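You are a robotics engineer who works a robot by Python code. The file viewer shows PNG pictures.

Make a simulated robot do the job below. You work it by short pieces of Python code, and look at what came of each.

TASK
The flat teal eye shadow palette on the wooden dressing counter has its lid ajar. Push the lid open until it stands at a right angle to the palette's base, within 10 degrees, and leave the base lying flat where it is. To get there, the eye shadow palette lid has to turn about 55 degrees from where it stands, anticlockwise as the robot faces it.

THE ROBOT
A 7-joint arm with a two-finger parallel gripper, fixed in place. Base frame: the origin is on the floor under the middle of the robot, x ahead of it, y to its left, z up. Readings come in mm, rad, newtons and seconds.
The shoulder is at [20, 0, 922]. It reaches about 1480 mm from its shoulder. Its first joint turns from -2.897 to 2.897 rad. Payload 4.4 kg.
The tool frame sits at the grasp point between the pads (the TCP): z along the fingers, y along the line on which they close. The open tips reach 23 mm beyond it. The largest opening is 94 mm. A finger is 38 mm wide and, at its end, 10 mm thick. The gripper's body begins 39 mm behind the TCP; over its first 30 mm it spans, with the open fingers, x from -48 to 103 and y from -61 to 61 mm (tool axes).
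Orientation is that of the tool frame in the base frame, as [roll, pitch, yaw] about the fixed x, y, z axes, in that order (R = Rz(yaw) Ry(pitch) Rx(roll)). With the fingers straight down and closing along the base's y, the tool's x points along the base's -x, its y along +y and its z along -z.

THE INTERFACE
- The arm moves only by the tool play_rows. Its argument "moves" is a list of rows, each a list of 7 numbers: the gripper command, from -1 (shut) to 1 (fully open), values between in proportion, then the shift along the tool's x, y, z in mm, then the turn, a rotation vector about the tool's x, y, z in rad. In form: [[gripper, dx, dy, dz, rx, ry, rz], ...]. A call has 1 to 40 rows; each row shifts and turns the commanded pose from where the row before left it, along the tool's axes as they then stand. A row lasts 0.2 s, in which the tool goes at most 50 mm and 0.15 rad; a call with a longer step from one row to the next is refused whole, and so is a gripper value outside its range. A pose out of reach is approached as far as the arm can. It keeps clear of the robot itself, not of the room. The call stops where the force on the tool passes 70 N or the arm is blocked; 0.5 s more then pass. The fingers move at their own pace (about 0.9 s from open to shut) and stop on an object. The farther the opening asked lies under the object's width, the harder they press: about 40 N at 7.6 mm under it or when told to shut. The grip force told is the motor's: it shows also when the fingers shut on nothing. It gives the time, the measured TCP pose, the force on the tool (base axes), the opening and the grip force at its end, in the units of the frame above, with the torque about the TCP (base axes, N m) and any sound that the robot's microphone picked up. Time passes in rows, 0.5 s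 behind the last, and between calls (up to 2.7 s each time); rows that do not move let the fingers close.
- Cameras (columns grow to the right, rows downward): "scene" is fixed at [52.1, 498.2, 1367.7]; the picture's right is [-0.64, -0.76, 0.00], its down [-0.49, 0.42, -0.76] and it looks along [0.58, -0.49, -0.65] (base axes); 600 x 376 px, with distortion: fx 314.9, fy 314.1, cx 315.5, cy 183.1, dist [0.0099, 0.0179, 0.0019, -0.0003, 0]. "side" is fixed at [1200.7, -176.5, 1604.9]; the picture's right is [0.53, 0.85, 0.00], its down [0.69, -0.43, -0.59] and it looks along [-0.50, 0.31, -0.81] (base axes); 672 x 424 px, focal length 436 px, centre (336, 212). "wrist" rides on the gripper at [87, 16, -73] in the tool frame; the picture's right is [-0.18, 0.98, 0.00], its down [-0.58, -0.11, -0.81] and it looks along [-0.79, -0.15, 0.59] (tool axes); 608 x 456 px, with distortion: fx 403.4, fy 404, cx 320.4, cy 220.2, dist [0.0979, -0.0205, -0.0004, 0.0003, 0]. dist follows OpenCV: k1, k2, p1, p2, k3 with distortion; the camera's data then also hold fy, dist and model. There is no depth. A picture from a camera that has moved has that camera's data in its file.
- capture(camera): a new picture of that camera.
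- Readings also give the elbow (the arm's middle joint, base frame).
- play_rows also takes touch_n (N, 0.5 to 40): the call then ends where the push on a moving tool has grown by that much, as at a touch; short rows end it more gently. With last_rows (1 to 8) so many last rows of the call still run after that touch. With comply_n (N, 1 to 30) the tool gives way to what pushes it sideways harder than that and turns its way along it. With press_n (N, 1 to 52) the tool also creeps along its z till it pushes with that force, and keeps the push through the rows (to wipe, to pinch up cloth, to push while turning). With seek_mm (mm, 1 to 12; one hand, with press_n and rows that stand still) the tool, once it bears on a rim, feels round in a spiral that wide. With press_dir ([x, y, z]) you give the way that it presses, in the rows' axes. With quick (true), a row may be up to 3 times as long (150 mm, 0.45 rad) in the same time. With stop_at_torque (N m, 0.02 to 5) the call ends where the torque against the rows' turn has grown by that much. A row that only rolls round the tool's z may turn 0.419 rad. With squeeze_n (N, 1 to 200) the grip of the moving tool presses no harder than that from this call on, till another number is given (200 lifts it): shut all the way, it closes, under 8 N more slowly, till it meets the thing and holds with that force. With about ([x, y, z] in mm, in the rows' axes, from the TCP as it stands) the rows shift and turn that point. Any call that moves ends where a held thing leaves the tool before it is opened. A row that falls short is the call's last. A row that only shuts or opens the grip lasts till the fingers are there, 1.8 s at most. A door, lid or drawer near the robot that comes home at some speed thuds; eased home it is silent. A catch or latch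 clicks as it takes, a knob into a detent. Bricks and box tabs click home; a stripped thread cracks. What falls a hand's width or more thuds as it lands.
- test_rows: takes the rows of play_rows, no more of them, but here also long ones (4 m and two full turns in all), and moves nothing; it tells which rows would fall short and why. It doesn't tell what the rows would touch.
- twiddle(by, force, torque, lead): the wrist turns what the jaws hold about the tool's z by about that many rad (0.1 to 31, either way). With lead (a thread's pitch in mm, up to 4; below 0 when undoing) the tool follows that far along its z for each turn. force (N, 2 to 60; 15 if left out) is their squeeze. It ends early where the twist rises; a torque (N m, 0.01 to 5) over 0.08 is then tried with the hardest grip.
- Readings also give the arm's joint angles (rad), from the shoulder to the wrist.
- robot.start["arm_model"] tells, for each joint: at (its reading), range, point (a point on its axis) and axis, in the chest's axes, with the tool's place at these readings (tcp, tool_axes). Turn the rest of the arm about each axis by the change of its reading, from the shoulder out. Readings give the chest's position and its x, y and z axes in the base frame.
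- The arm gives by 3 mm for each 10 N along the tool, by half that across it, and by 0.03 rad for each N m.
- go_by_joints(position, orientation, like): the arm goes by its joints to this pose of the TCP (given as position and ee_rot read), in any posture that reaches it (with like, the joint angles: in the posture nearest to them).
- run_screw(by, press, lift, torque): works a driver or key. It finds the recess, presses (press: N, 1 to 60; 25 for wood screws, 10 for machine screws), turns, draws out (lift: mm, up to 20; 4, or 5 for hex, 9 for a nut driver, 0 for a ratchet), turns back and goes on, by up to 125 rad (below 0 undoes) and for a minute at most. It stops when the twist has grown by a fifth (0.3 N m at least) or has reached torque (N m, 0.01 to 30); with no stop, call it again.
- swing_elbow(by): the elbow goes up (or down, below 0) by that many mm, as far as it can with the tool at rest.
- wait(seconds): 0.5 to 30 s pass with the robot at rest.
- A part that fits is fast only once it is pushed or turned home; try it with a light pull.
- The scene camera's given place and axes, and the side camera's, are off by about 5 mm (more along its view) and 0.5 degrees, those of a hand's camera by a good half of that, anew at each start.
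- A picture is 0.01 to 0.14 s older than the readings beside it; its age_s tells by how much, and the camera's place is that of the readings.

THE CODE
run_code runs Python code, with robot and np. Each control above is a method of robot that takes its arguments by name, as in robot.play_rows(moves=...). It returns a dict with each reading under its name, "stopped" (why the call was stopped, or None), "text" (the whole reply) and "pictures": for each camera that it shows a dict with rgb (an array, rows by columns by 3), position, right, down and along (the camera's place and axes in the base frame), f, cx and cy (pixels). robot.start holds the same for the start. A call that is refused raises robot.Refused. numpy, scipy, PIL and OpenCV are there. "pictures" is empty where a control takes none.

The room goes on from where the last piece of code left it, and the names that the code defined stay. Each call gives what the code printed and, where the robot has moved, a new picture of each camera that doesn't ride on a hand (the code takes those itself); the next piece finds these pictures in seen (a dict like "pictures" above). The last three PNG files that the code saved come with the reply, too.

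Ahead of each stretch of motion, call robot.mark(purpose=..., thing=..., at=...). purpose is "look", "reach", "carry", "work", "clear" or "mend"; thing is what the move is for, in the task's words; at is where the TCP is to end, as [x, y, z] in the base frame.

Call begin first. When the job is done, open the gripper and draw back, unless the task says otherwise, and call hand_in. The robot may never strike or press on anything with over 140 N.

Request:
begin()

```text
The code runs in /workdir/runs/start0.
clock: 0.0
position: [580.4, 446.0, 1055.6]
ee_rot: [-3.141, -0.001, 3.141]
ft_force: [0.4, 0.2, -0.1]
moment: [0.0, -0.01, -0.02]
finger_gap: 94.1
grasp_force: 0.0
joint angles: [-0.67, 0.061, 0.293, 1.847, 0.0, 0.941, 0.67]
elbow: [162.4, 117.1, 1559.9]
chest position: [-0.1, 0.0, 921.8]
chest axes: [[1.0, 0.0004, 0.0], [-0.0004, 1.0, 0.0], [0.0, 0.0, 1.0]]
at 0 s; pictures: scene, side
```

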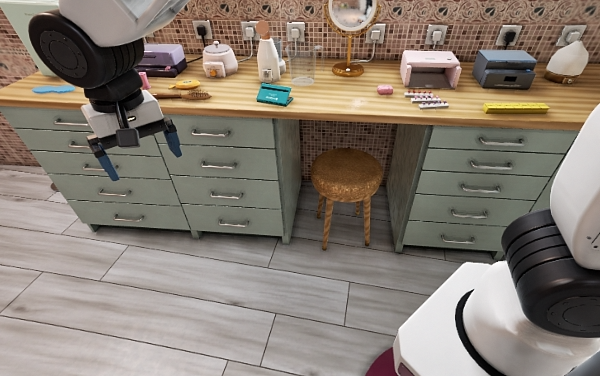

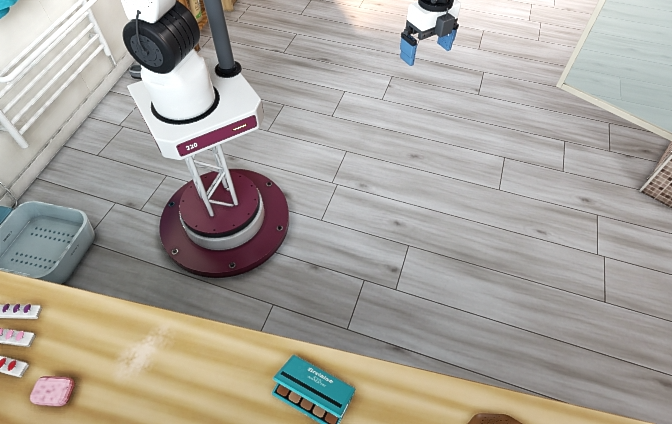

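```python
from PIL import Image
import cv2
print(robot.start.keys())
for k,v in robot.start.items():
    if k not in('pictures',): print(k, v)
for n,p in robot.start['pictures'].items():
    print(n,{k:v for k,v in p.items() if k!='rgb'})
def crop(rgb,box,s,name):
    im=Image.fromarray(rgb).crop(box); im=im.resize((im.width*s,im.height*s),Image.BICUBIC); im.save(name)
P=robot.start['pictures']
crop(P['scene']['rgb'],(235,65,315,125),12,'a.png')
crop(P['side']['rgb'],(255,340,375,424),9,'b.png')
crop(P['scene']['rgb'],(150,0,450,170),4,'c.png')
```

```text
dict_keys(['stopped', 'text', 'clock', 'position', 'ee_rot', 'ft_force', 'moment', 'finger_gap', 'grasp_force', 'joint angles', 'elbow', 'chest position', 'chest axes', 'pictures', 'arm_model'])
stopped None
text clock: 0.0
position: [580.4, 446.0, 1055.6]
ee_rot: [-3.141, -0.001, 3.141]
ft_force: [0.4, 0.2, -0.1]
moment: [0.0, -0.01, -0.02]
finger_gap: 94.1
grasp_force: 0.0
joint angles: [-0.67, 0.061, 0.293, 1.847, 0.0, 0.941, 0.67]
elbow: [162.4, 117.1, 1559.9]
chest position: [-0.1, 0.0, 921.8]
chest axes: [[1.0, 0.0004, 0.0], [-0.0004, 1.0, 0.0], [0.0, 0.0, 1.0]]
clock 0.0
position [580.4, 446.0, 1055.6]
ee_rot [-3.141, -0.001, 3.141]
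ft_force [0.4, 0.2, -0.1]
moment [0.0, -0.01, -0.02]
finger_gap 94.1
grasp_force 0.0
joint angles [-0.67, 0.061, 0.293, 1.847, 0.0, 0.941, 0.67]
elbow [162.4, 117.1, 1559.9]
chest position [-0.1, 0.0, 921.8]
chest axes [[1.0, 0.0004, 0.0], [-0.0004, 1.0, 0.0], [0.0, 0.0, 1.0]]
arm_model {'at': [-0.67108, 0.06056, 0.29409, 1.84621, 0.0, 0.94073, 0.67056], 'range': [[-2.86234, 2.86234], [-1.46608, 2.05949], [-0.45379, 1.65806], [0.03491, 2.56563], [-2.86234, 2.86234], [-2.00713, 2.00713], [-3.00197, 3.00197]], 'point': [[20.0, 0.0, -221.9], [20.0, 0.0, 0.0], [36.0, 12.7, 337.4], [163.9, 114.2, 637.4], [312.8, 232.5, 559.3], [581.3, 445.7, 309.3], [581.3, 445.7, 239.3]], 'axis': [[0.0, 0.0, -1.0], [-0.6218, 0.7832, 0.0], [-0.6218, 0.7832, 0.0], [-0.6218, 0.7832, 0.0], [0.6328, 0.5024, -0.5891], [-0.6218, 0.7832, 0.0], [0.0, 0.0, -1.0]], 'slides': [False, False, False, False, False, False, False], 'tcp': [581.3, 445.7, 132.3], 'tool_axes': [[-1.0, -0.0004, 0.0], [-0.0004, 1.0, 0.0], [0.0, 0.0, -1.0]]}
scene {'position': array([  52.1,  498.2, 1367.7]), 'right': array([-0.6443, -0.7647,  0.    ]), 'down': array([-0.4933,  0.4157, -0.7641]), 'along': array([ 0.5843, -0.4923, -0.6451]), 'f': 314.9, 'cx': 315.5, 'cy': 183.1, 'fy': 314.1, 'dist': array([ 0.0099,  0.0179,  0.0019, -0.0003,  0.    ]), 'model': 'radial', 'age_s': 0.061}
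wrist {'position': array([ 493.1,  462.1, 1126.9]), 'right': array([0.1838, 0.983 , 0.0021]), 'down': array([ 0.5804, -0.1102,  0.8069]), 'along': array([ 0.7934, -0.147 , -0.5907]), 'f': 403.4, 'cx': 320.4, 'cy': 220.2, 'fy': 404.0, 'dist': array([ 0.0979, -0.0205, -0.0004,  0.0003,  0.    ]), 'model': 'radial', 'age_s': 0.035}
side {'position': array([1200.7, -176.5, 1604.9]), 'right': array([0.5266, 0.8501, 0.    ]), 'down': array([ 0.6885, -0.4265, -0.5866]), 'along': array([-0.4987,  0.3089, -0.8099]), 'f': 436.5, 'cx': 336.0, 'cy': 212.0, 'age_s': 0.088}
at 0 s; pictures: a.png, b.png, c.png
```

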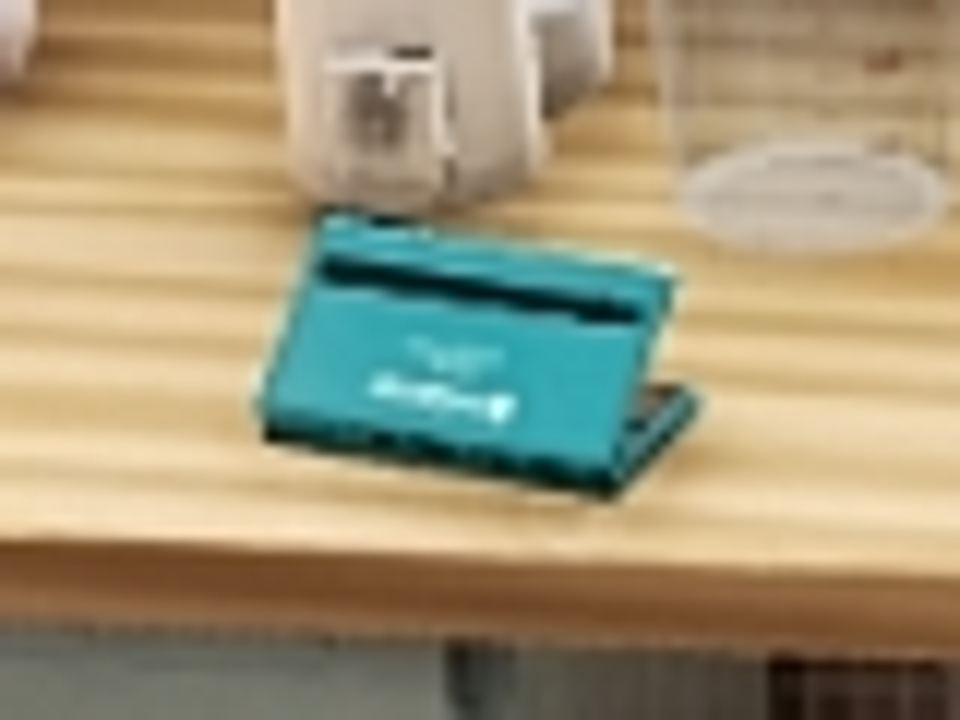

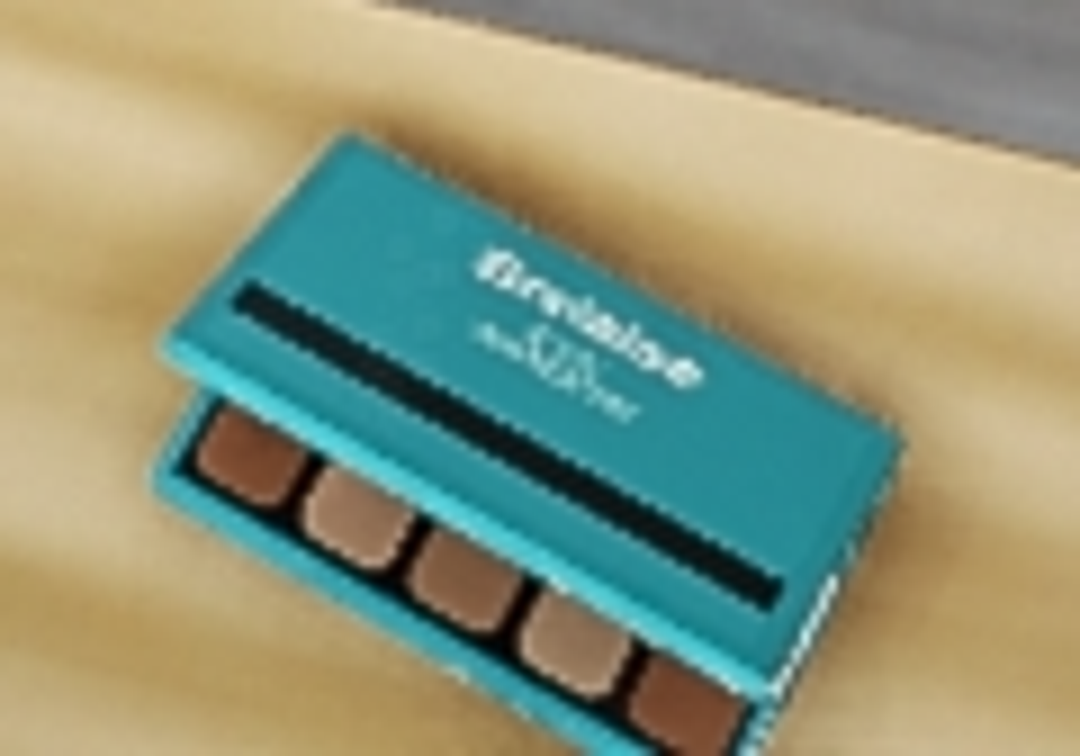

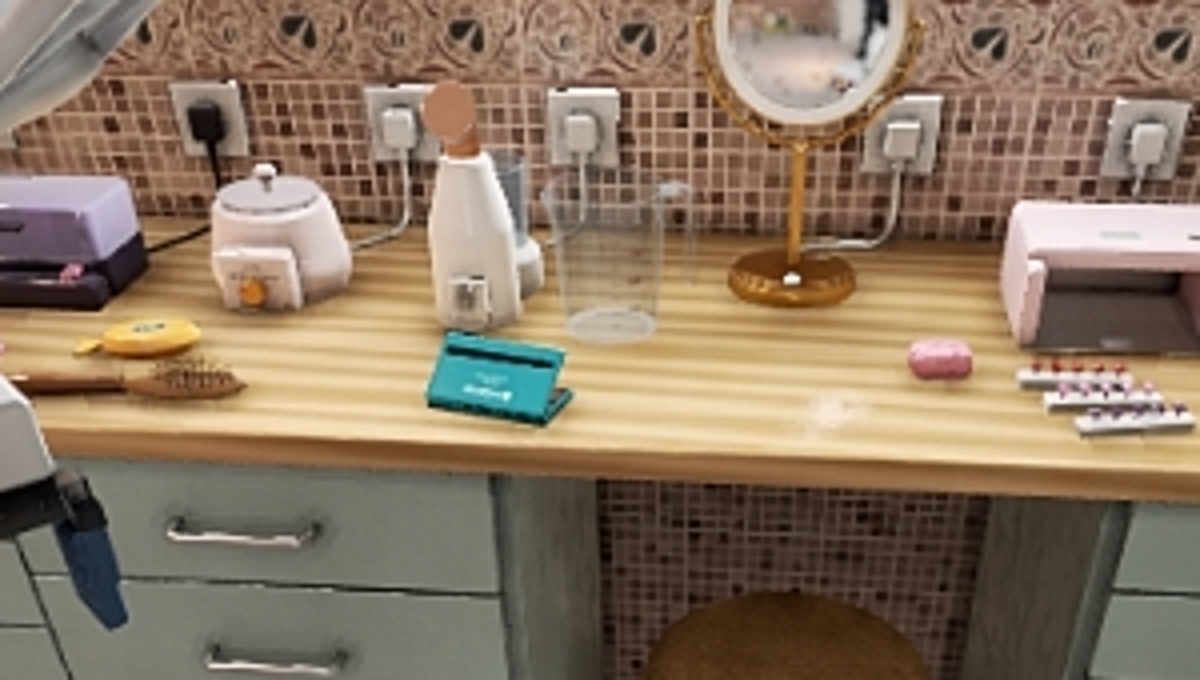

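```python
from scipy.optimize import least_squares
from scipy.spatial.transform import Rotation as Rot
def K(p): return np.array([[p['f'],0,p['cx']],[0,p.get('fy',p['f']),p['cy']],[0,0,1.]])
def Rc(p): return np.array([p['right'],p['down'],p['along']])
def ray(p,uv):
    d=np.array(p.get('dist',np.zeros(5)),float)
    x=cv2.undistortPoints(np.array([[uv]],float),K(p),d)[0,0]
    v=Rc(p).T@np.array([x[0],x[1],1]); return np.array(p['position'],float),v/np.linalg.norm(v)
def proj(p,X):
    X=np.atleast_2d(np.array(X,float)); c=(X-np.array(p['position']))@Rc(p).T
    d=np.array(p.get('dist',np.zeros(5)),float)
    return cv2.projectPoints(c,np.zeros(3),np.zeros(3),K(p),d)[0][:,0]
def tri(obs):
    A=np.zeros((3,3));b=np.zeros(3);rs=[ray(p,uv) for p,uv in obs]
    for o,v in rs:
        M=np.eye(3)-np.outer(v,v);A+=M;b+=M@o
    X=np.linalg.solve(A,b)
    return X,[round(np.linalg.norm(np.cross(X-o,v)),1) for o,v in rs]
def onz(p,uv,z):
    o,v=ray(p,uv); return o+v*(z-o[2])/v[2]
sc=lambda x,y:(235+x/12-.5,65+y/12-.5)
sd=lambda x,y:(255+x/9-.5,340+y/9-.5)
pts={'hingeL':(sc(257,405),sd(905,435)),'hingeR':(sc(612,470),sd(348,132)),'freeL':(sc(325,213),sd(772,680)),'freeR':(sc(680,270),sd(163,340)),'baseR':(sc(697,395),sd(152,480))}
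X={}
for k,(a,b) in pts.items():
    X[k],e=tri([(P['scene'],a),(P['side'],b)]);print(k,X[k].round(1),e)
for a,b in [('hingeL','hingeR'),('freeL','freeR'),('hingeL','freeL'),('hingeR','freeR'),('hingeR','baseR')]:
    d=X[b]-X[a];print(a,b,d.round(1),np.linalg.norm(d).round(1))
Image.fromarray(P['wrist']['rgb']).save('w.png')
```

```text
hingeL [1055.8  -50.7  843.6] [np.float64(1.1), np.float64(1.1)]
hingeR [ 950.9 -111.8  841.1] [np.float64(1.7), np.float64(1.7)]
freeL [1084.5  -98.9  884.3] [np.float64(1.7), np.float64(1.7)]
freeR [ 979.4 -161.4  882.3] [np.float64(2.0), np.float64(2.0)]
baseR [ 987.1 -172.5  834.9] [np.float64(0.8), np.float64(0.8)]
hingeL hingeR [-104.9  -61.2   -2.5] 121.5
freeL freeR [-105.2  -62.5   -2. ] 122.3
hingeL freeL [ 28.7 -48.3  40.8] 69.4
hingeR freeR [ 28.5 -49.6  41.2] 70.5
hingeR baseR [ 36.2 -60.7  -6.2] 70.9
at 0 s; pictures: w.png
```

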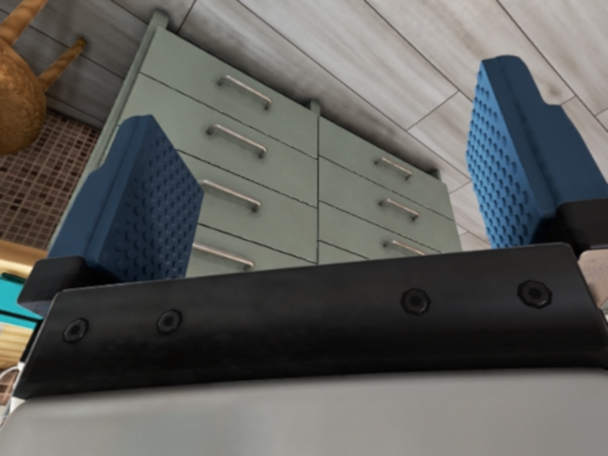

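```python
S=P['scene'];D=P['side']
c4=lambda x,y:(150+x/4-.5,y/4-.5)
h=(X['hingeL']-X['hingeR']+X['freeL']-X['freeR']);h[2]=0;h/=np.linalg.norm(h)
u=np.array([h[1],-h[0],0]);H0=(X['hingeL']+X['hingeR'])/2
print(h,u,H0)
loc=lambda x:np.array([(x-H0)@h,(x-H0)@u,x[2]]).round(0)
print('base bottom',onz(S,sc(612,497),826),onz(S,sc(612,497),830))
for z in (820,826,832):
    print(z,'edge scene',onz(S,sc(0,540),z).round(),onz(S,sc(960,573),z).round(),'edge side',onz(D,sd(370,0),z).round(),onz(D,sd(1080,165),z).round())
for n,q in dict(steam_front=c4(480,335),steamL=c4(437,322),steamR=c4(522,318),cup=c4(612,327),cupfront=c4(612,345),brush=c4(245,385),mirror=c4(792,283),soap=c4(940,365),wall=c4(600,232)).items():
    x=onz(S,q,826);print(n,x.round(),loc(x))
def height(base,q):
    o,v=ray(S,q);t=((base-o)[:2]@v[:2])/(v[:2]@v[:2]);return o+t*v
b=onz(S,c4(480,315),826);print('steamer',loc(b),loc(height(b,c4(465,155))),loc(height(b,c4(450,85))))
b=onz(S,c4(612,327),826);print('cup',loc(b),loc(height(b,c4(608,190))))
crop(S['rgb'],(240,10,340,110),9,'a.png')
crop(S['rgb'],(60,60,200,190),7,'b.png')
crop(D['rgb'],(385,0,485,80),10,'c.png')
```

```text
[0.86179062 0.50726416 0.        ] [ 0.50726416 -0.86179062  0.        ] [1003.37328996  -81.24064668  842.33035508]
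base bottom [ 960.78444228 -119.86197402  826.        ] [ 954.07457008 -115.29810491  830.        ]
820 edge scene [1069.   36.  820.] [ 861. -178.  820.] edge side [924. -92. 820.] [1027.   12.  820.]
826 edge scene [1058.   41.  826.] [ 852. -171.  826.] edge side [926. -93. 826.] [1029.   10.  826.]
832 edge scene [1047.   46.  832.] [ 843. -163.  832.] edge side [928. -93. 832.] [1030.    9.  832.]
steam_front [1177. -193.  826.] [ 93. 184. 826.]
steamL [1237. -177.  826.] [153. 201. 826.]
steamR [1187. -254.  826.] [ 70. 242. 826.]
cup [1104. -314.  826.] [-32. 251. 826.]
cupfront [1066. -284.  826.] [-49. 207. 826.]
brush [1223.   55.  826.] [259.  -6. 826.]
mirror [1070. -554.  826.] [-182.  441.  826.]
soap [ 810. -510.  826.] [-384.  271.  826.]
wall [1351. -491.  826.] [ 92. 529. 826.]
steamer [117. 234. 826.] [117. 234. 992.] [ 124.  231. 1057.]
cup [-32. 251. 826.] [-32. 251. 968.]
at 0 s; pictures: a.png, b.png, c.png
```

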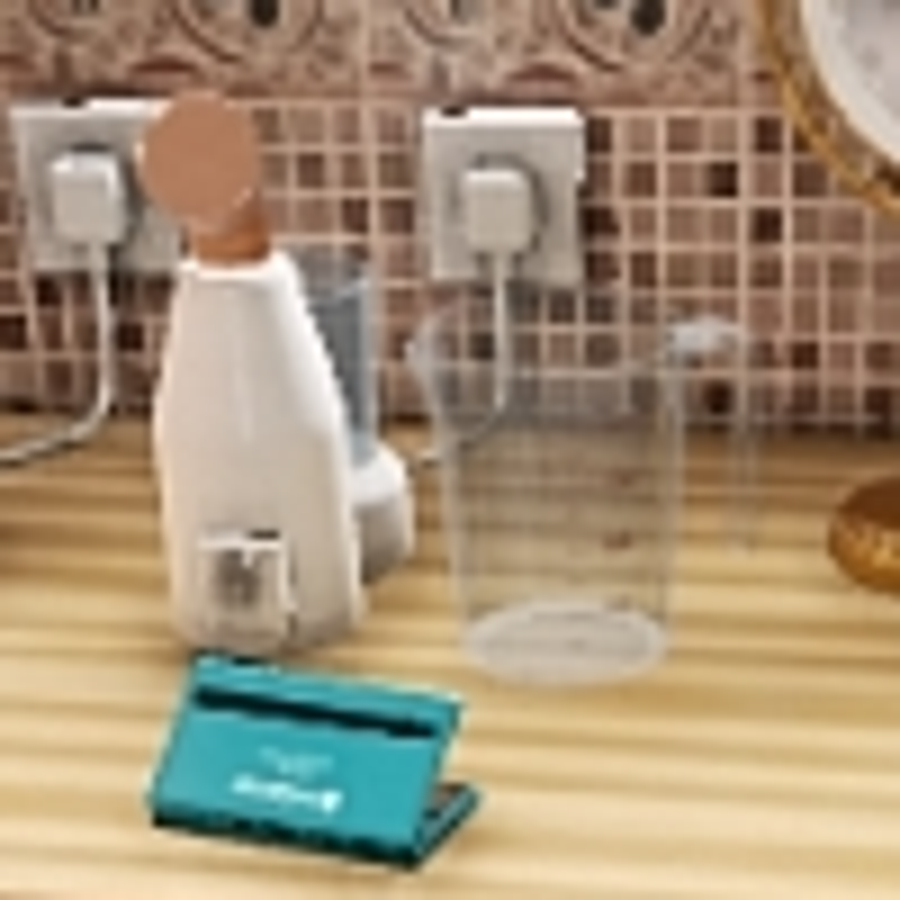

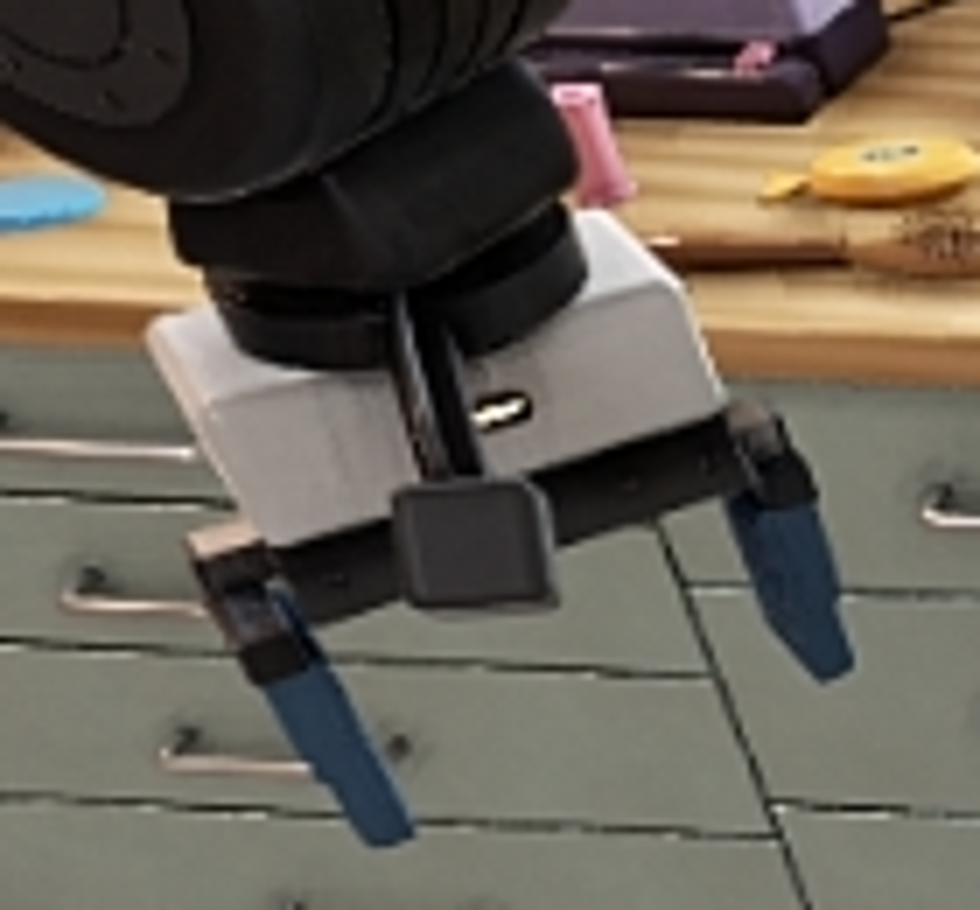

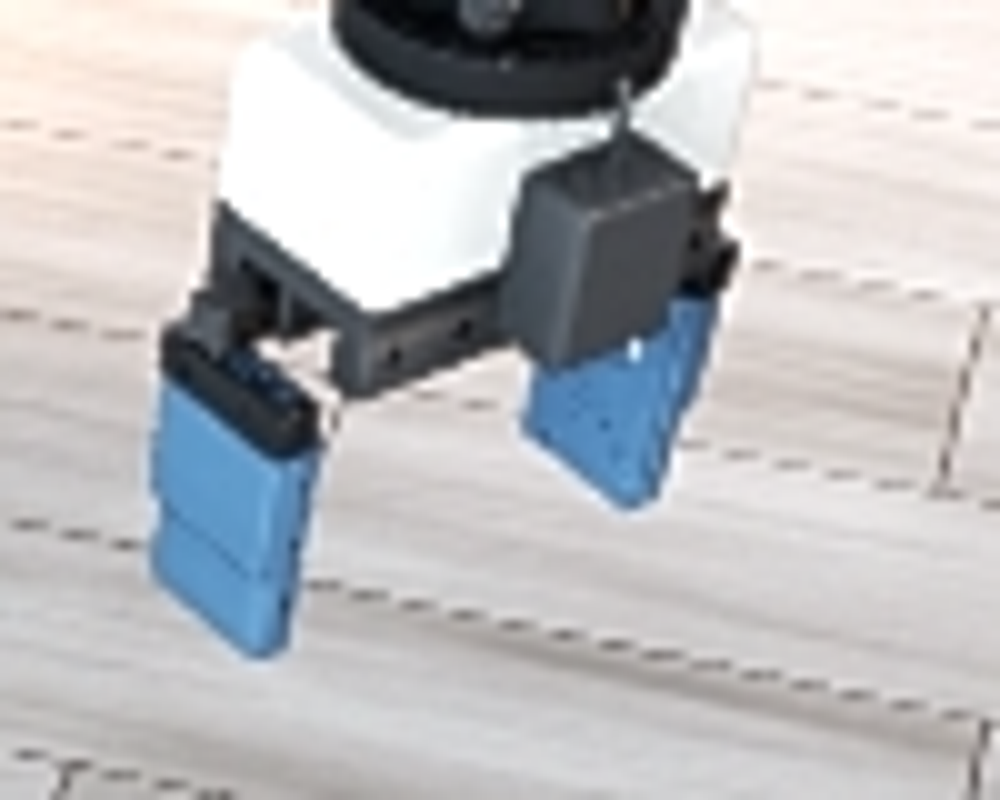

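```python
zv=np.array([0,0,1.])
def W(hh,uu,z): 
    p=H0+hh*h+uu*u; p=p.copy(); p[2]=z; return p
def Rtool(al):
    a=np.radians(al); x=-h; z=-np.cos(a)*zv-np.sin(a)*u; return np.array([x,np.cross(z,x),z]).T
def pose(r): return np.array(r['position'],float),Rot.from_euler('xyz',r['ee_rot']).as_matrix()
def rows_from(p0,R0,poses,g=1):
    rows=[];p,R=p0,R0
    for q,Q in poses:
        rows.append([g,*(R.T@(q-p)).tolist(),*Rot.from_matrix(R.T@Q).as_rotvec().tolist()]);p,R=q,Q
    return rows
def slerp(R0,R1,s): return R0@Rot.from_rotvec(s*Rot.from_matrix(R0.T@R1).as_rotvec()).as_matrix()
p0,R0=pose(robot.start)
Wc=P['wrist']; camt=R0.T@(Wc['position']-p0); camR=Rc(Wc)@R0
print(camt,camR)
def wcam(p,R):
    c=dict(Wc);c['position']=p+R@camt;M=camR@R.T;c['right'],c['down'],c['along']=M;return c
via=W(-65,15,955);Rv=Rtool(25)
c=wcam(via,Rv)
im=Wc['rgb'].copy()
cs=[X['hingeL'],X['hingeR'],X['freeR'],X['freeL'],X['hingeL']]
bs=[W(61,0,826),W(-61,0,826),W(-61,70,826),W(61,70,826),W(61,0,826)]
cv2.polylines(im,[proj(c,cs).astype(np.int32)],False,(0,255,255),2);cv2.polylines(im,[proj(c,bs).astype(np.int32)],False,(255,0,0),2)
Image.fromarray(im).save('a.png')
def bez(ps,s):
    ps=[np.array(p,float) for p in ps]
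    while len(ps)>1: ps=[(1-s)*a+s*b for a,b in zip(ps[:-1],ps[1:])]
    return ps[0]
def ease(n,ramp=3):
    v=np.minimum(1,np.minimum((np.arange(n)+.6)/ramp,(n-np.arange(n)-.4)/ramp));return np.cumsum(v)/v.sum()
mid=(p0+via)/2+np.array([0,0,15.])
poses=[(bez([p0,mid,via],s),slerp(R0,Rv,s)) for s in ease(18)]
rows1=rows_from(p0,R0,poses)
print(np.abs(np.array(rows1)[:,1:4]).max(),np.linalg.norm(np.array(rows1)[:,1:4],axis=1).round(),via)
print(robot.test_rows(moves=rows1)['text'])
more=[(W(0,30,905),Rtool(25)),(W(0,-45,920),Rtool(0))]
print(robot.test_rows(moves=rows_from(p0,R0,poses+more))['text'])
```

```text
[ 87.38078272  16.00605127 -71.22215339] [[-0.1832152   0.98310723 -0.00286586]
 [-0.57965802 -0.11033454 -0.80741481]
 [-0.79407728 -0.14618013  0.58999296]]
44.53776797258036 [ 9. 24. 39. 45. 45. 45. 45. 45. 46. 46. 46. 46. 46. 46. 46. 40. 24.  9.] [ 954.96586194 -127.13967622  955.        ]
every row is in reach
every row is in reach
at 0 s; pictures: scene, side, a.png
```

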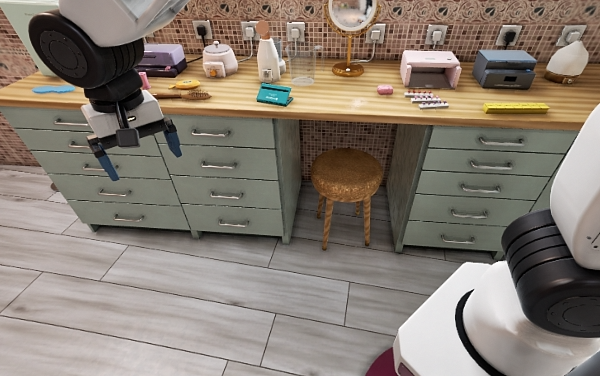

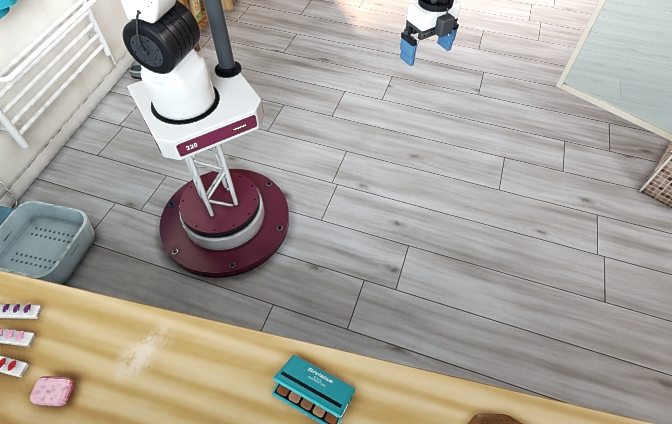

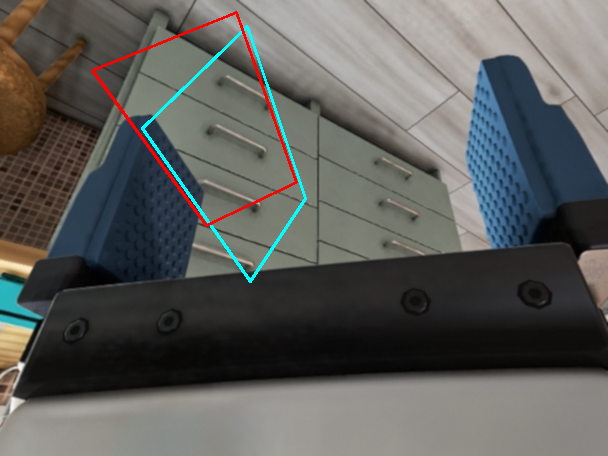

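```python
robot.mark(purpose="reach",thing="eye shadow palette lid",at=via.round().tolist())
r=robot.play_rows(moves=rows1);print(r['text'])
w1=robot.capture(camera='wrist');w1r=w1;w1=w1['pictures']['wrist'];r1=r
print({k:v for k,v in w1.items() if k!='rgb'})
im=w1['rgb'].copy()
Image.fromarray(im).resize((1216,912),Image.BICUBIC).save('a.png')
print(proj(w1,cs).round(1),proj(w1,bs).round(1))
```

```text
clock: 4.0
position: [956.8, -126.7, 957.6]
ee_rot: [2.704, 0.005, -2.606]
ft_force: [-0.9, -0.3, 0.0]
moment: [0.03, -0.01, -0.03]
finger_gap: 94.1
grasp_force: 0.1
joint angles: [0.194, 0.52, 0.278, 1.351, 0.337, 1.307, -0.871]
elbow: [454.9, -84.3, 1418.9]
joints allow a turn about the tool's z of: [3.84, -2.094]
chest position: [-0.1, 0.0, 921.8]
chest axes: [[1.0, 0.0, 0.0], [0.0, 1.0, 0.0], [0.0, 0.0, 1.0]]
{'position': array([ 889.4, -184.4, 1029.4]), 'right': array([-0.2975,  0.8588,  0.4169]), 'down': array([ 0.7223, -0.0831,  0.6866]), 'along': array([ 0.6244,  0.5055, -0.5956]), 'f': 403.4, 'cx': 320.4, 'cy': 220.2, 'fy': 404.0, 'dist': array([ 0.0979, -0.0205, -0.0004,  0.0003,  0.    ]), 'model': 'radial', 'age_s': 0.028}
[[303.1 193.7]
 [244.3  19.1]
 [138.9 119.3]
 [247.7 275.5]
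 [303.1 193.7]] [[294.  178.1]
 [233.5   5.3]
 [ 89.4  62. ]
 [203.9 220.4]
 [294.  178.1]]
at 4 s; pictures: scene, side, a.png
```

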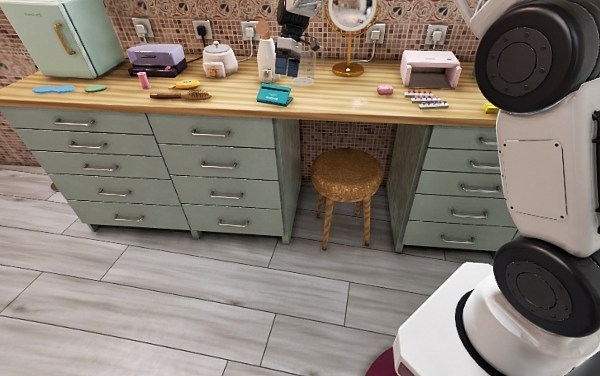

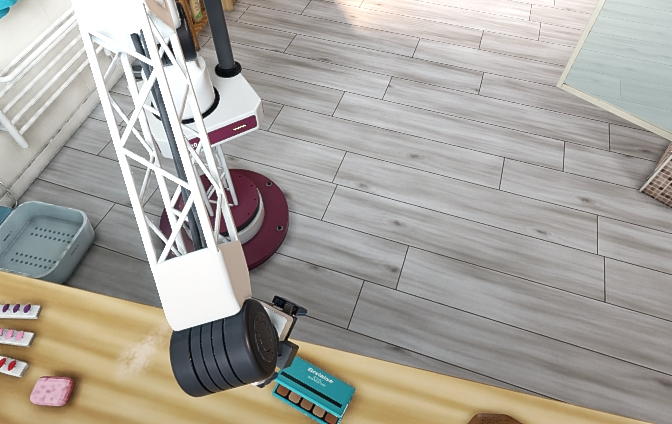

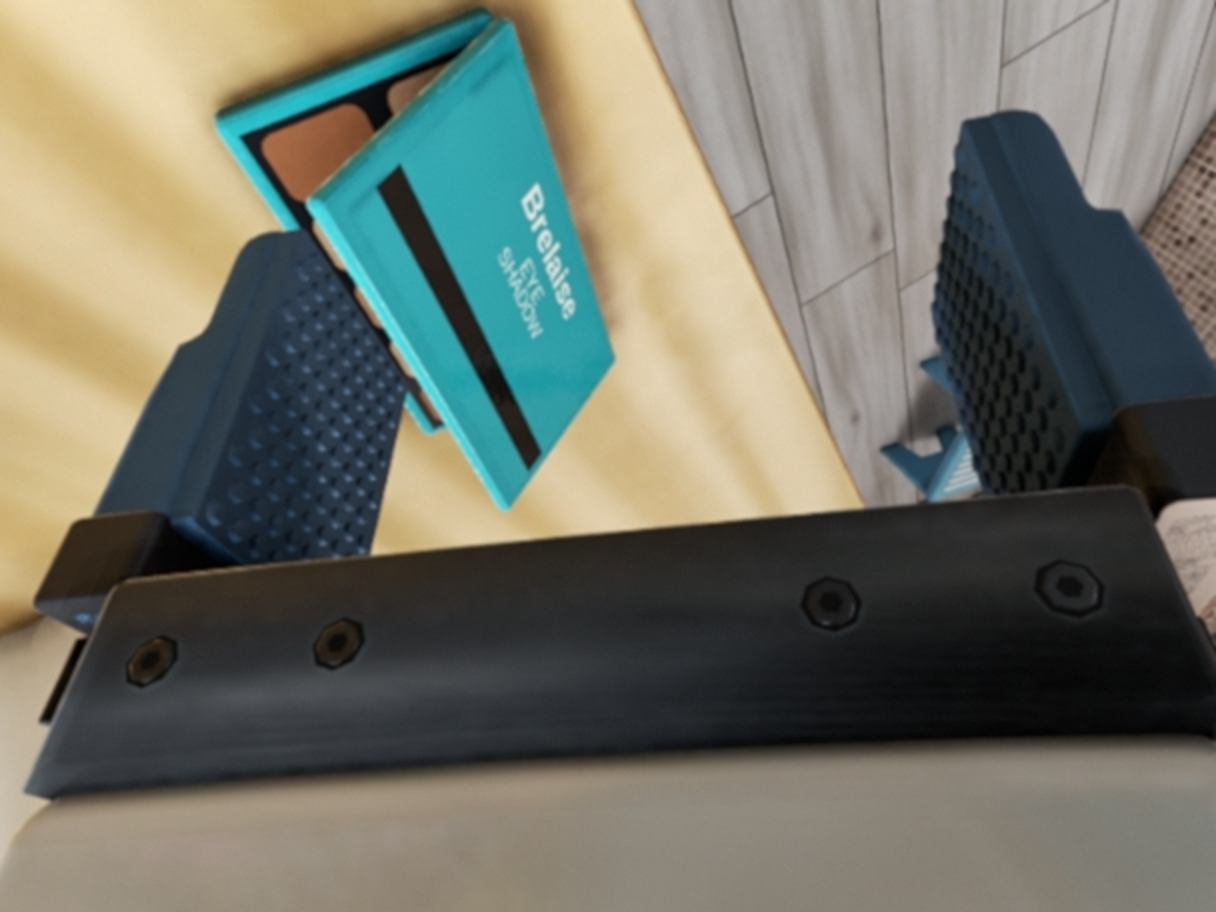

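```python
crop(w1['rgb'],(95,0,275,135),7,'a.png')
crop(w1['rgb'],(175,135,335,270),7,'b.png')
crop(seen['scene']['rgb'],(240,0,340,110),9,'c.png')
```

```text
at 4 s; pictures: a.png, b.png, c.png
```

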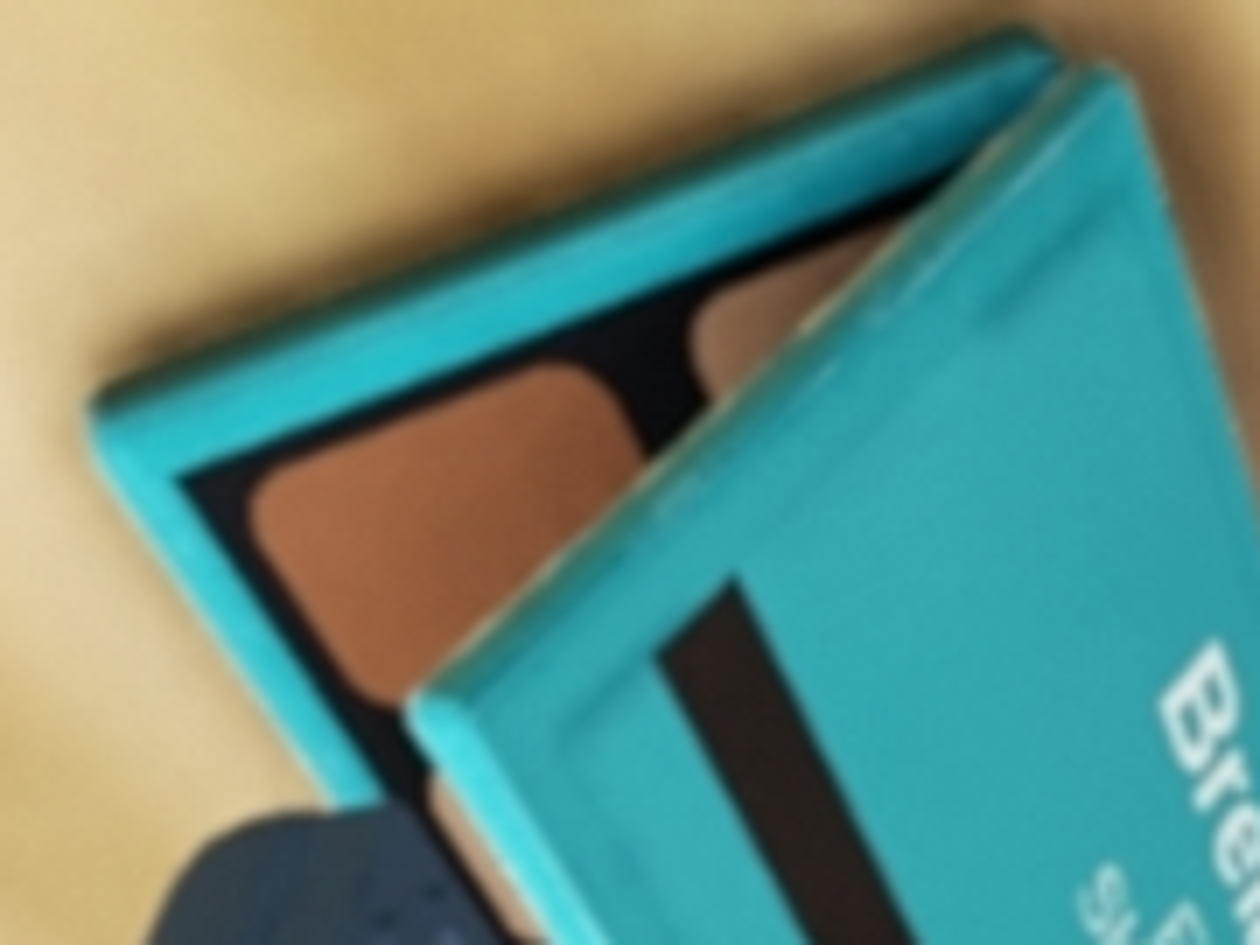

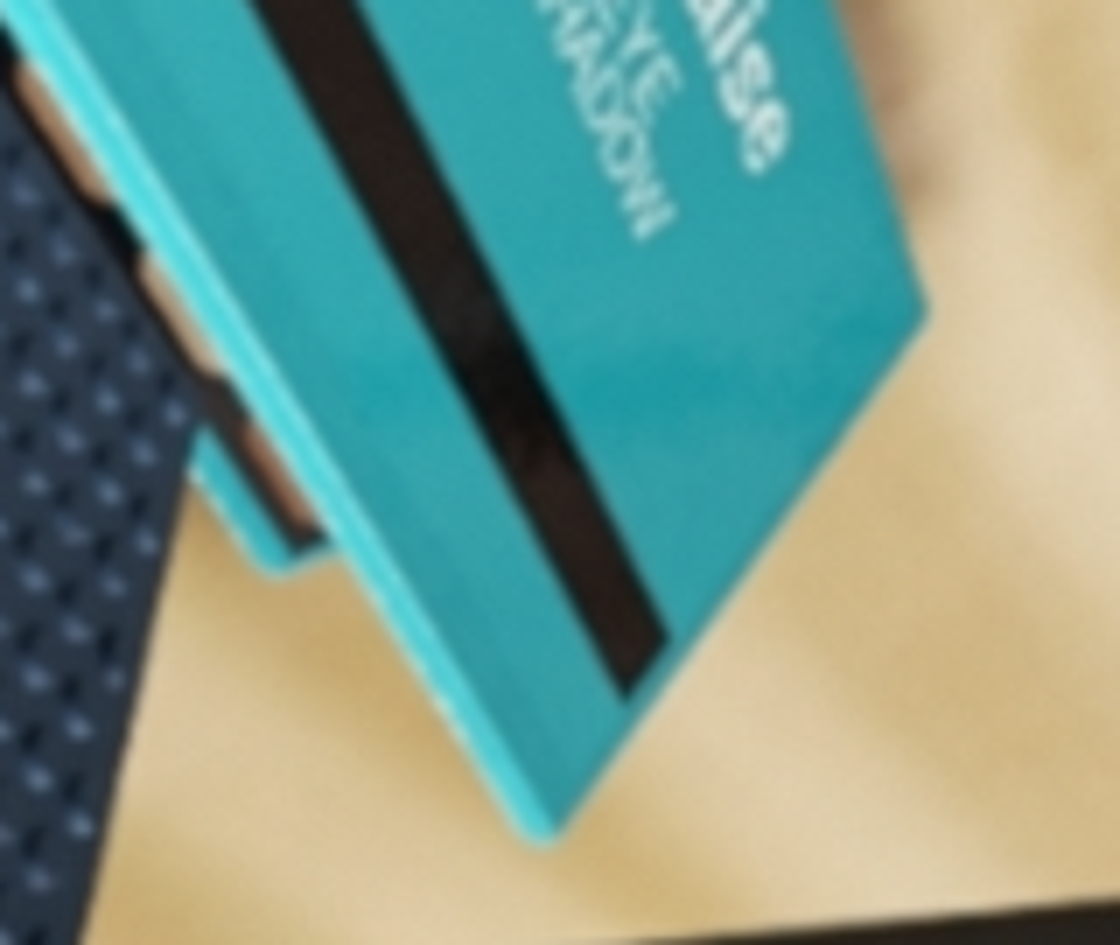

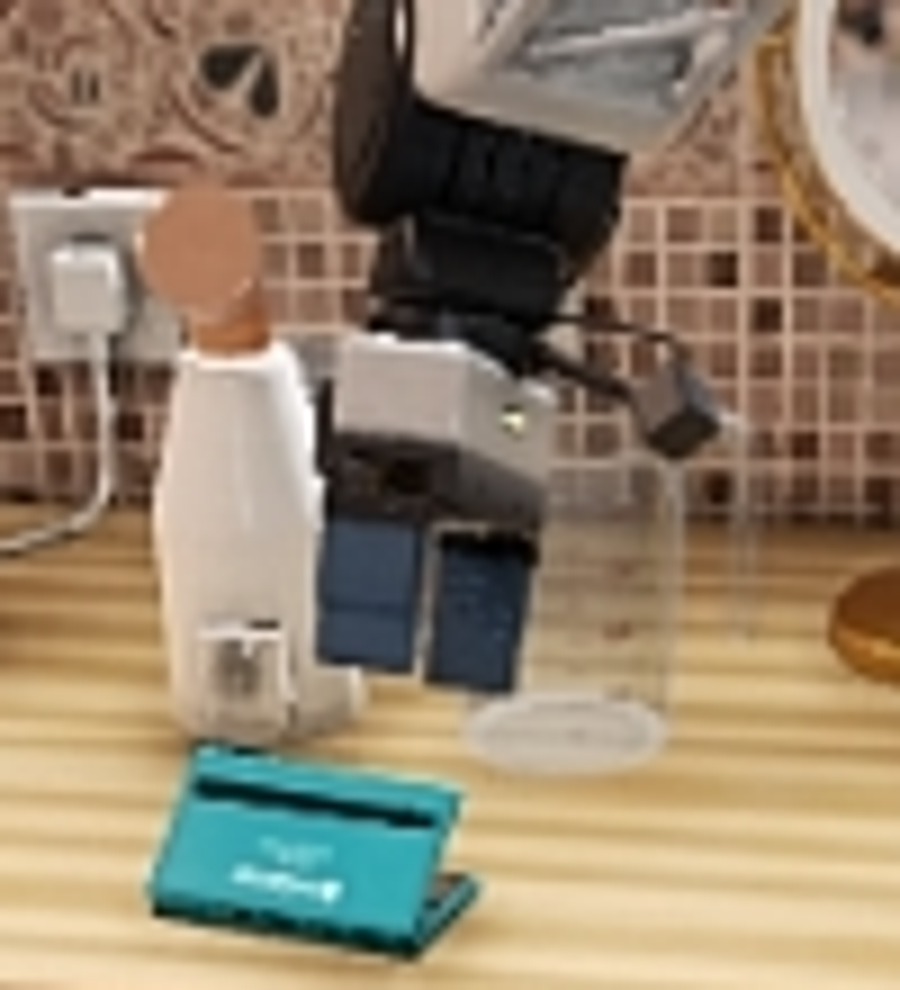

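```python
wa=lambda x,y:(95+x/7-.5,y/7-.5); wb=lambda x,y:(175+x/7-.5,135+y/7-.5); s9=lambda x,y:(240+x/9-.5,y/9-.5); w2=lambda x,y:(x/2-.5,y/2-.5)
p1,R1=pose(w1r)
names=['x','y','z','yaw','L','D','t','b','th','ls','r1','r2','lb','rb']
def model(m,th=None):
    hh=np.array([np.cos(m['yaw']),np.sin(m['yaw']),0]);uu=np.array([hh[1],-hh[0],0]);O=np.array([m['x'],m['y'],m['z']])
    th=m['th'] if th is None else th
    e=np.cos(th)*uu+np.sin(th)*zv;n=-np.sin(th)*uu+np.cos(th)*zv;o={}
    for s,k in((1,'L'),(-1,'R')):
        a=O+s*m['L']/2*hh
        o['ho'+k]=a+m['t']*n;o['fo'+k]=a+m['t']*n+m['D']*e;o['fi'+k]=a+m['D']*e;o['hi'+k]=a
        o['bt'+k]=a+m['D']*uu;o['bb'+k]=a-m['b']*zv;o['bf'+k]=a-m['b']*zv+m['D']*uu
        o['sn'+k]=O+s*m['ls']*hh+m['t']*n+m['r1']*e;o['sf'+k]=O+s*m['ls']*hh+m['t']*n+m['r2']*e
        o['k'+k]=O+s*m['lb']*hh+m['rb']*uu
    return o
obs={'w':{'snR':(wa(735,572),.7),'sfR':(wa(652,655),.7),'snL':(wb(672,637),.7),'sfL':(wb(627,703),.7),'hoR':(wa(1128,70),2),'hoL':(wb(930,315),2),'foL':(wb(555,848),2),'foR':(wa(455,705),2),'fiR':(wa(402,700),2),'fiL':(wb(530,850),2),'btR':(wa(84,425),2),'btL':(wb(272,582),2),'hiR':(wa(1050,50),3),'kR':(wa(173,480),.7),'kL':(wb(296,558),.7)},
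'd':{'snR':(sd(250,280),.4),'sfR':(sd(230,305),.4),'snL':(sd(785,583),.4),'sfL':(sd(770,612),.4),'kR':(sd(178,463),.5),'hoL':(sd(905,435),.8),'hoR':(sd(348,128),.8),'foL':(sd(775,680),1),'foR':(sd(163,335),1),'btR':(sd(150,478),1)},
's':{'sfL':(sc(325,258),.6),'snL':(sc(318,279),.6),'sfR':(sc(645,305),.6),'snR':(sc(638,325),.6),'hoL':(sc(257,405),.8),'hoR':(sc(612,470),.8),'foL':(sc(325,213),.8),'foR':(sc(680,270),.8),'btR':(sc(697,395),.8),'bbR':(sc(612,497),.8),'bbL':(sc(265,440),.8)}}
fing={'s':[((-19,57,23),s9(315,660),.6),((19,57,23),s9(412,674),.6),((-19,-47,23),s9(425,682),.6),((19,-47,23),s9(513,693),.6)],
'w':[((19,-47,23),w2(305,228),5),((-19,-47,23),w2(407,385),4),((19,47,23),w2(962,118),5),((-19,47,23),w2(932,310),4)],'d':[]}
cams={'w':w1,'d':D,'s':S}
def adj(c,v):
    c=dict(c);c['position']=np.array(c['position'])+v[:3];M=Rc(c)@Rot.from_rotvec(v[3:]).as_matrix().T;c['right'],c['down'],c['along']=M;return c
def res(v):
    m=dict(zip(names,v));o=model(m);out=[]
    for i,k in enumerate('wds'):
        dv=v[14+6*i:20+6*i];c=adj(cams[k],dv)
        for n,(uv,sg) in obs[k].items(): out+=list((proj(c,o[n])[0]-uv)/sg)
        for t,uv,sg in fing[k]: out+=list((proj(c,p1+R1@np.array(t))[0]-uv)/sg)
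        f=.55 if k=='w' else 1
        out+=list(dv[:3]/(4*f))+list(dv[3:]/(.007*f))
    return np.array(out)
v0=np.r_[1005,-84,836,.53,122,70,5,9,.62,55,52,57,56,65,np.zeros(18)]
sol=least_squares(res,v0,x_scale='jac');v=sol.x;m=dict(zip(names,v))
cov=np.linalg.inv(sol.jac.T@sol.jac)
for n,a,s in zip(names,v,np.sqrt(np.diag(cov))):print(n,round(a,3),round(s,3))
print(np.degrees(m['th']),v[14:].reshape(3,6).round(3),(sol.fun**2).sum(),len(sol.fun))
cw=adj(w1,v[14:20])
for t,uv,sg in fing['w']:print(proj(cw,p1+R1@np.array(t))[0].round(1),uv)
print(p1,pose(r1)[0],via)
def draw(c,m,th=None,s=2,name='a.png',box=None):
    o=model(m,th);im=np.array(Image.fromarray(c['rgb']).resize((c['rgb'].shape[1]*s,c['rgb'].shape[0]*s),Image.BICUBIC))
    for seq,col in((['hoL','hoR','foR','foL','hoL'],(255,0,0)),(['hiL','hiR','fiR','fiL','hiL'],(255,255,0)),(['hiL','hiR','btR','btL','hiL'],(255,0,255))):
        cv2.polylines(im,[((proj(c,[o[k] for k in seq])+.5)*s).astype(np.int32)],False,col,1,cv2.LINE_AA)
    im=Image.fromarray(im)
    if box: im=im.crop([b*s for b in box])
    im.save(name)
draw(cw,m)
```

```text
Traceback (most recent call last):
  File "code7", line 3, in <module>
    p1,R1=pose(w1r)
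          ~~~~^^^^^
  File "code4", line 7, in pose
    def pose(r): return np.array(r['position'],float),Rot.from_euler('xyz',r['ee_rot']).as_matrix()
                                 ~^^^^^^^^^^^^
KeyError: 'position'
at 4 s; pictures: none, as the robot has not moved
```

```python
print(w1r['text'])
p1,R1=pose(r1)
print(R1.T@(w1['position']-p1))
names=['x','y','z','yaw','L','D','t','b','th','ls','r1','r2','lb','rb']
def model(m,th=None):
    hh=np.array([np.cos(m['yaw']),np.sin(m['yaw']),0]);uu=np.array([hh[1],-hh[0],0]);O=np.array([m['x'],m['y'],m['z']])
    th=m['th'] if th is None else th
    e=np.cos(th)*uu+np.sin(th)*zv;n=-np.sin(th)*uu+np.cos(th)*zv;o={}
    for s,k in((1,'L'),(-1,'R')):
        a=O+s*m['L']/2*hh
        o['ho'+k]=a+m['t']*n;o['fo'+k]=a+m['t']*n+m['D']*e;o['fi'+k]=a+m['D']*e;o['hi'+k]=a
        o['bt'+k]=a+m['D']*uu;o['bb'+k]=a-m['b']*zv;o['bf'+k]=a-m['b']*zv+m['D']*uu
        o['sn'+k]=O+s*m['ls']*hh+m['t']*n+m['r1']*e;o['sf'+k]=O+s*m['ls']*hh+m['t']*n+m['r2']*e
        o['k'+k]=O+s*m['lb']*hh+m['rb']*uu
    return o
obs={'w':{'snR':(wa(735,572),.7),'sfR':(wa(652,655),.7),'snL':(wb(672,637),.7),'sfL':(wb(627,703),.7),'hoR':(wa(1128,70),2),'hoL':(wb(930,315),2),'foL':(wb(555,848),2),'foR':(wa(455,705),2),'fiR':(wa(402,700),2),'fiL':(wb(530,850),2),'btR':(wa(84,425),2),'btL':(wb(272,582),2),'hiR':(wa(1050,50),3),'kR':(wa(173,480),.7),'kL':(wb(296,558),.7)},
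'd':{'snR':(sd(250,280),.4),'sfR':(sd(230,305),.4),'snL':(sd(785,583),.4),'sfL':(sd(770,612),.4),'kR':(sd(178,463),.5),'hoL':(sd(905,435),.8),'hoR':(sd(348,128),.8),'foL':(sd(775,680),1),'foR':(sd(163,335),1),'btR':(sd(150,478),1)},
's':{'sfL':(sc(325,258),.6),'snL':(sc(318,279),.6),'sfR':(sc(645,305),.6),'snR':(sc(638,325),.6),'hoL':(sc(257,405),.8),'hoR':(sc(612,470),.8),'foL':(sc(325,213),.8),'foR':(sc(680,270),.8),'btR':(sc(697,395),.8),'bbR':(sc(612,497),.8),'bbL':(sc(265,440),.8)}}
fing={'s':[((-19,57,23),s9(315,660),.6),((19,57,23),s9(412,674),.6),((-19,-47,23),s9(425,682),.6),((19,-47,23),s9(513,693),.6)],
'w':[((19,-47,23),w2(305,228),5),((-19,-47,23),w2(407,385),4),((19,47,23),w2(962,118),5),((-19,47,23),w2(932,310),4)],'d':[]}
cams={'w':w1,'d':D,'s':S}
def adj(c,v):
    c=dict(c);c['position']=np.array(c['position'])+v[:3];M=Rc(c)@Rot.from_rotvec(v[3:]).as_matrix().T;c['right'],c['down'],c['along']=M;return c
def res(v):
    m=dict(zip(names,v));o=model(m);out=[]
    for i,k in enumerate('wds'):
        dv=v[14+6*i:20+6*i];c=adj(cams[k],dv)
        for n,(uv,sg) in obs[k].items(): out+=list((proj(c,o[n])[0]-uv)/sg)
        for t,uv,sg in fing[k]: out+=list((proj(c,p1+R1@np.array(t))[0]-uv)/sg)
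        f=.55 if k=='w' else 1
        out+=list(dv[:3]/(4*f))+list(dv[3:]/(.007*f))
    return np.array(out)
v0=np.r_[1005,-84,836,.53,122,70,5,9,.62,55,52,57,56,65,np.zeros(18)]
sol=least_squares(res,v0,x_scale='jac');v=sol.x;m=dict(zip(names,v))
cov=np.linalg.inv(sol.jac.T@sol.jac)
for n,a,s in zip(names,v,np.sqrt(np.diag(cov))):print(n,round(a,3),round(s,3))
print(np.degrees(m['th']),v[14:].reshape(3,6).round(3),(sol.fun**2).sum(),len(sol.fun))
cw=adj(w1,v[14:20])
for t,uv,sg in fing['w']:print(proj(cw,p1+R1@np.array(t))[0].round(1),uv)
print(p1,via)
def draw(c,m,th=None,s=2,name='a.png',box=None):
    o=model(m,th);im=np.array(Image.fromarray(c['rgb']).resize((c['rgb'].shape[1]*s,c['rgb'].shape[0]*s),Image.BICUBIC))
    for seq,col in((['hoL','hoR','foR','foL','hoL'],(255,0,0)),(['hiL','hiR','fiR','fiL','hiL'],(255,255,0)),(['hiL','hiR','btR','btL','hiL'],(255,0,255))):
        cv2.polylines(im,[((proj(c,[o[k] for k in seq])+.5)*s).astype(np.int32)],False,col,1,cv2.LINE_AA)
    im=Image.fromarray(im)
    if box: im=im.crop([b*s for b in box])
    im.save(name)
draw(cw,m)
```

```text
taken
[ 87.04887944  16.82272956 -71.88030577]
x 1003.973 1.044
y -75.398 1.015
z 829.165 1.422
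yaw 0.53 0.004
L 123.021 0.918
D 69.752 0.874
t 4.731 0.71
b 7.26 2.54
th 0.627 0.01
ls 55.617 0.349
r1 48.076 0.723
r2 56.241 0.746
lb 57.557 0.442
rb 66.101 0.833
35.91179167671911 [[ 1.380e-01 -8.610e-01  2.644e+00  2.000e-03 -2.000e-03 -2.000e-03]
 [-4.820e-01  2.835e+00 -2.590e-01  4.000e-03 -2.000e-03  2.000e-03]
 [ 2.500e-02  1.531e+00 -1.547e+00  5.000e-03  5.000e-03  5.000e-03]] 23.673630871225573 106
[149.  110.7] (152.0, 113.5)
[203.9 192.9] (203.0, 192.0)
[482.4  55.8] (480.5, 58.5)
[466.  159.3] (465.5, 154.5)
[ 956.8 -126.7  957.6] [ 954.96586194 -127.13967622  955.        ]
at 4 s; pictures: a.png
```

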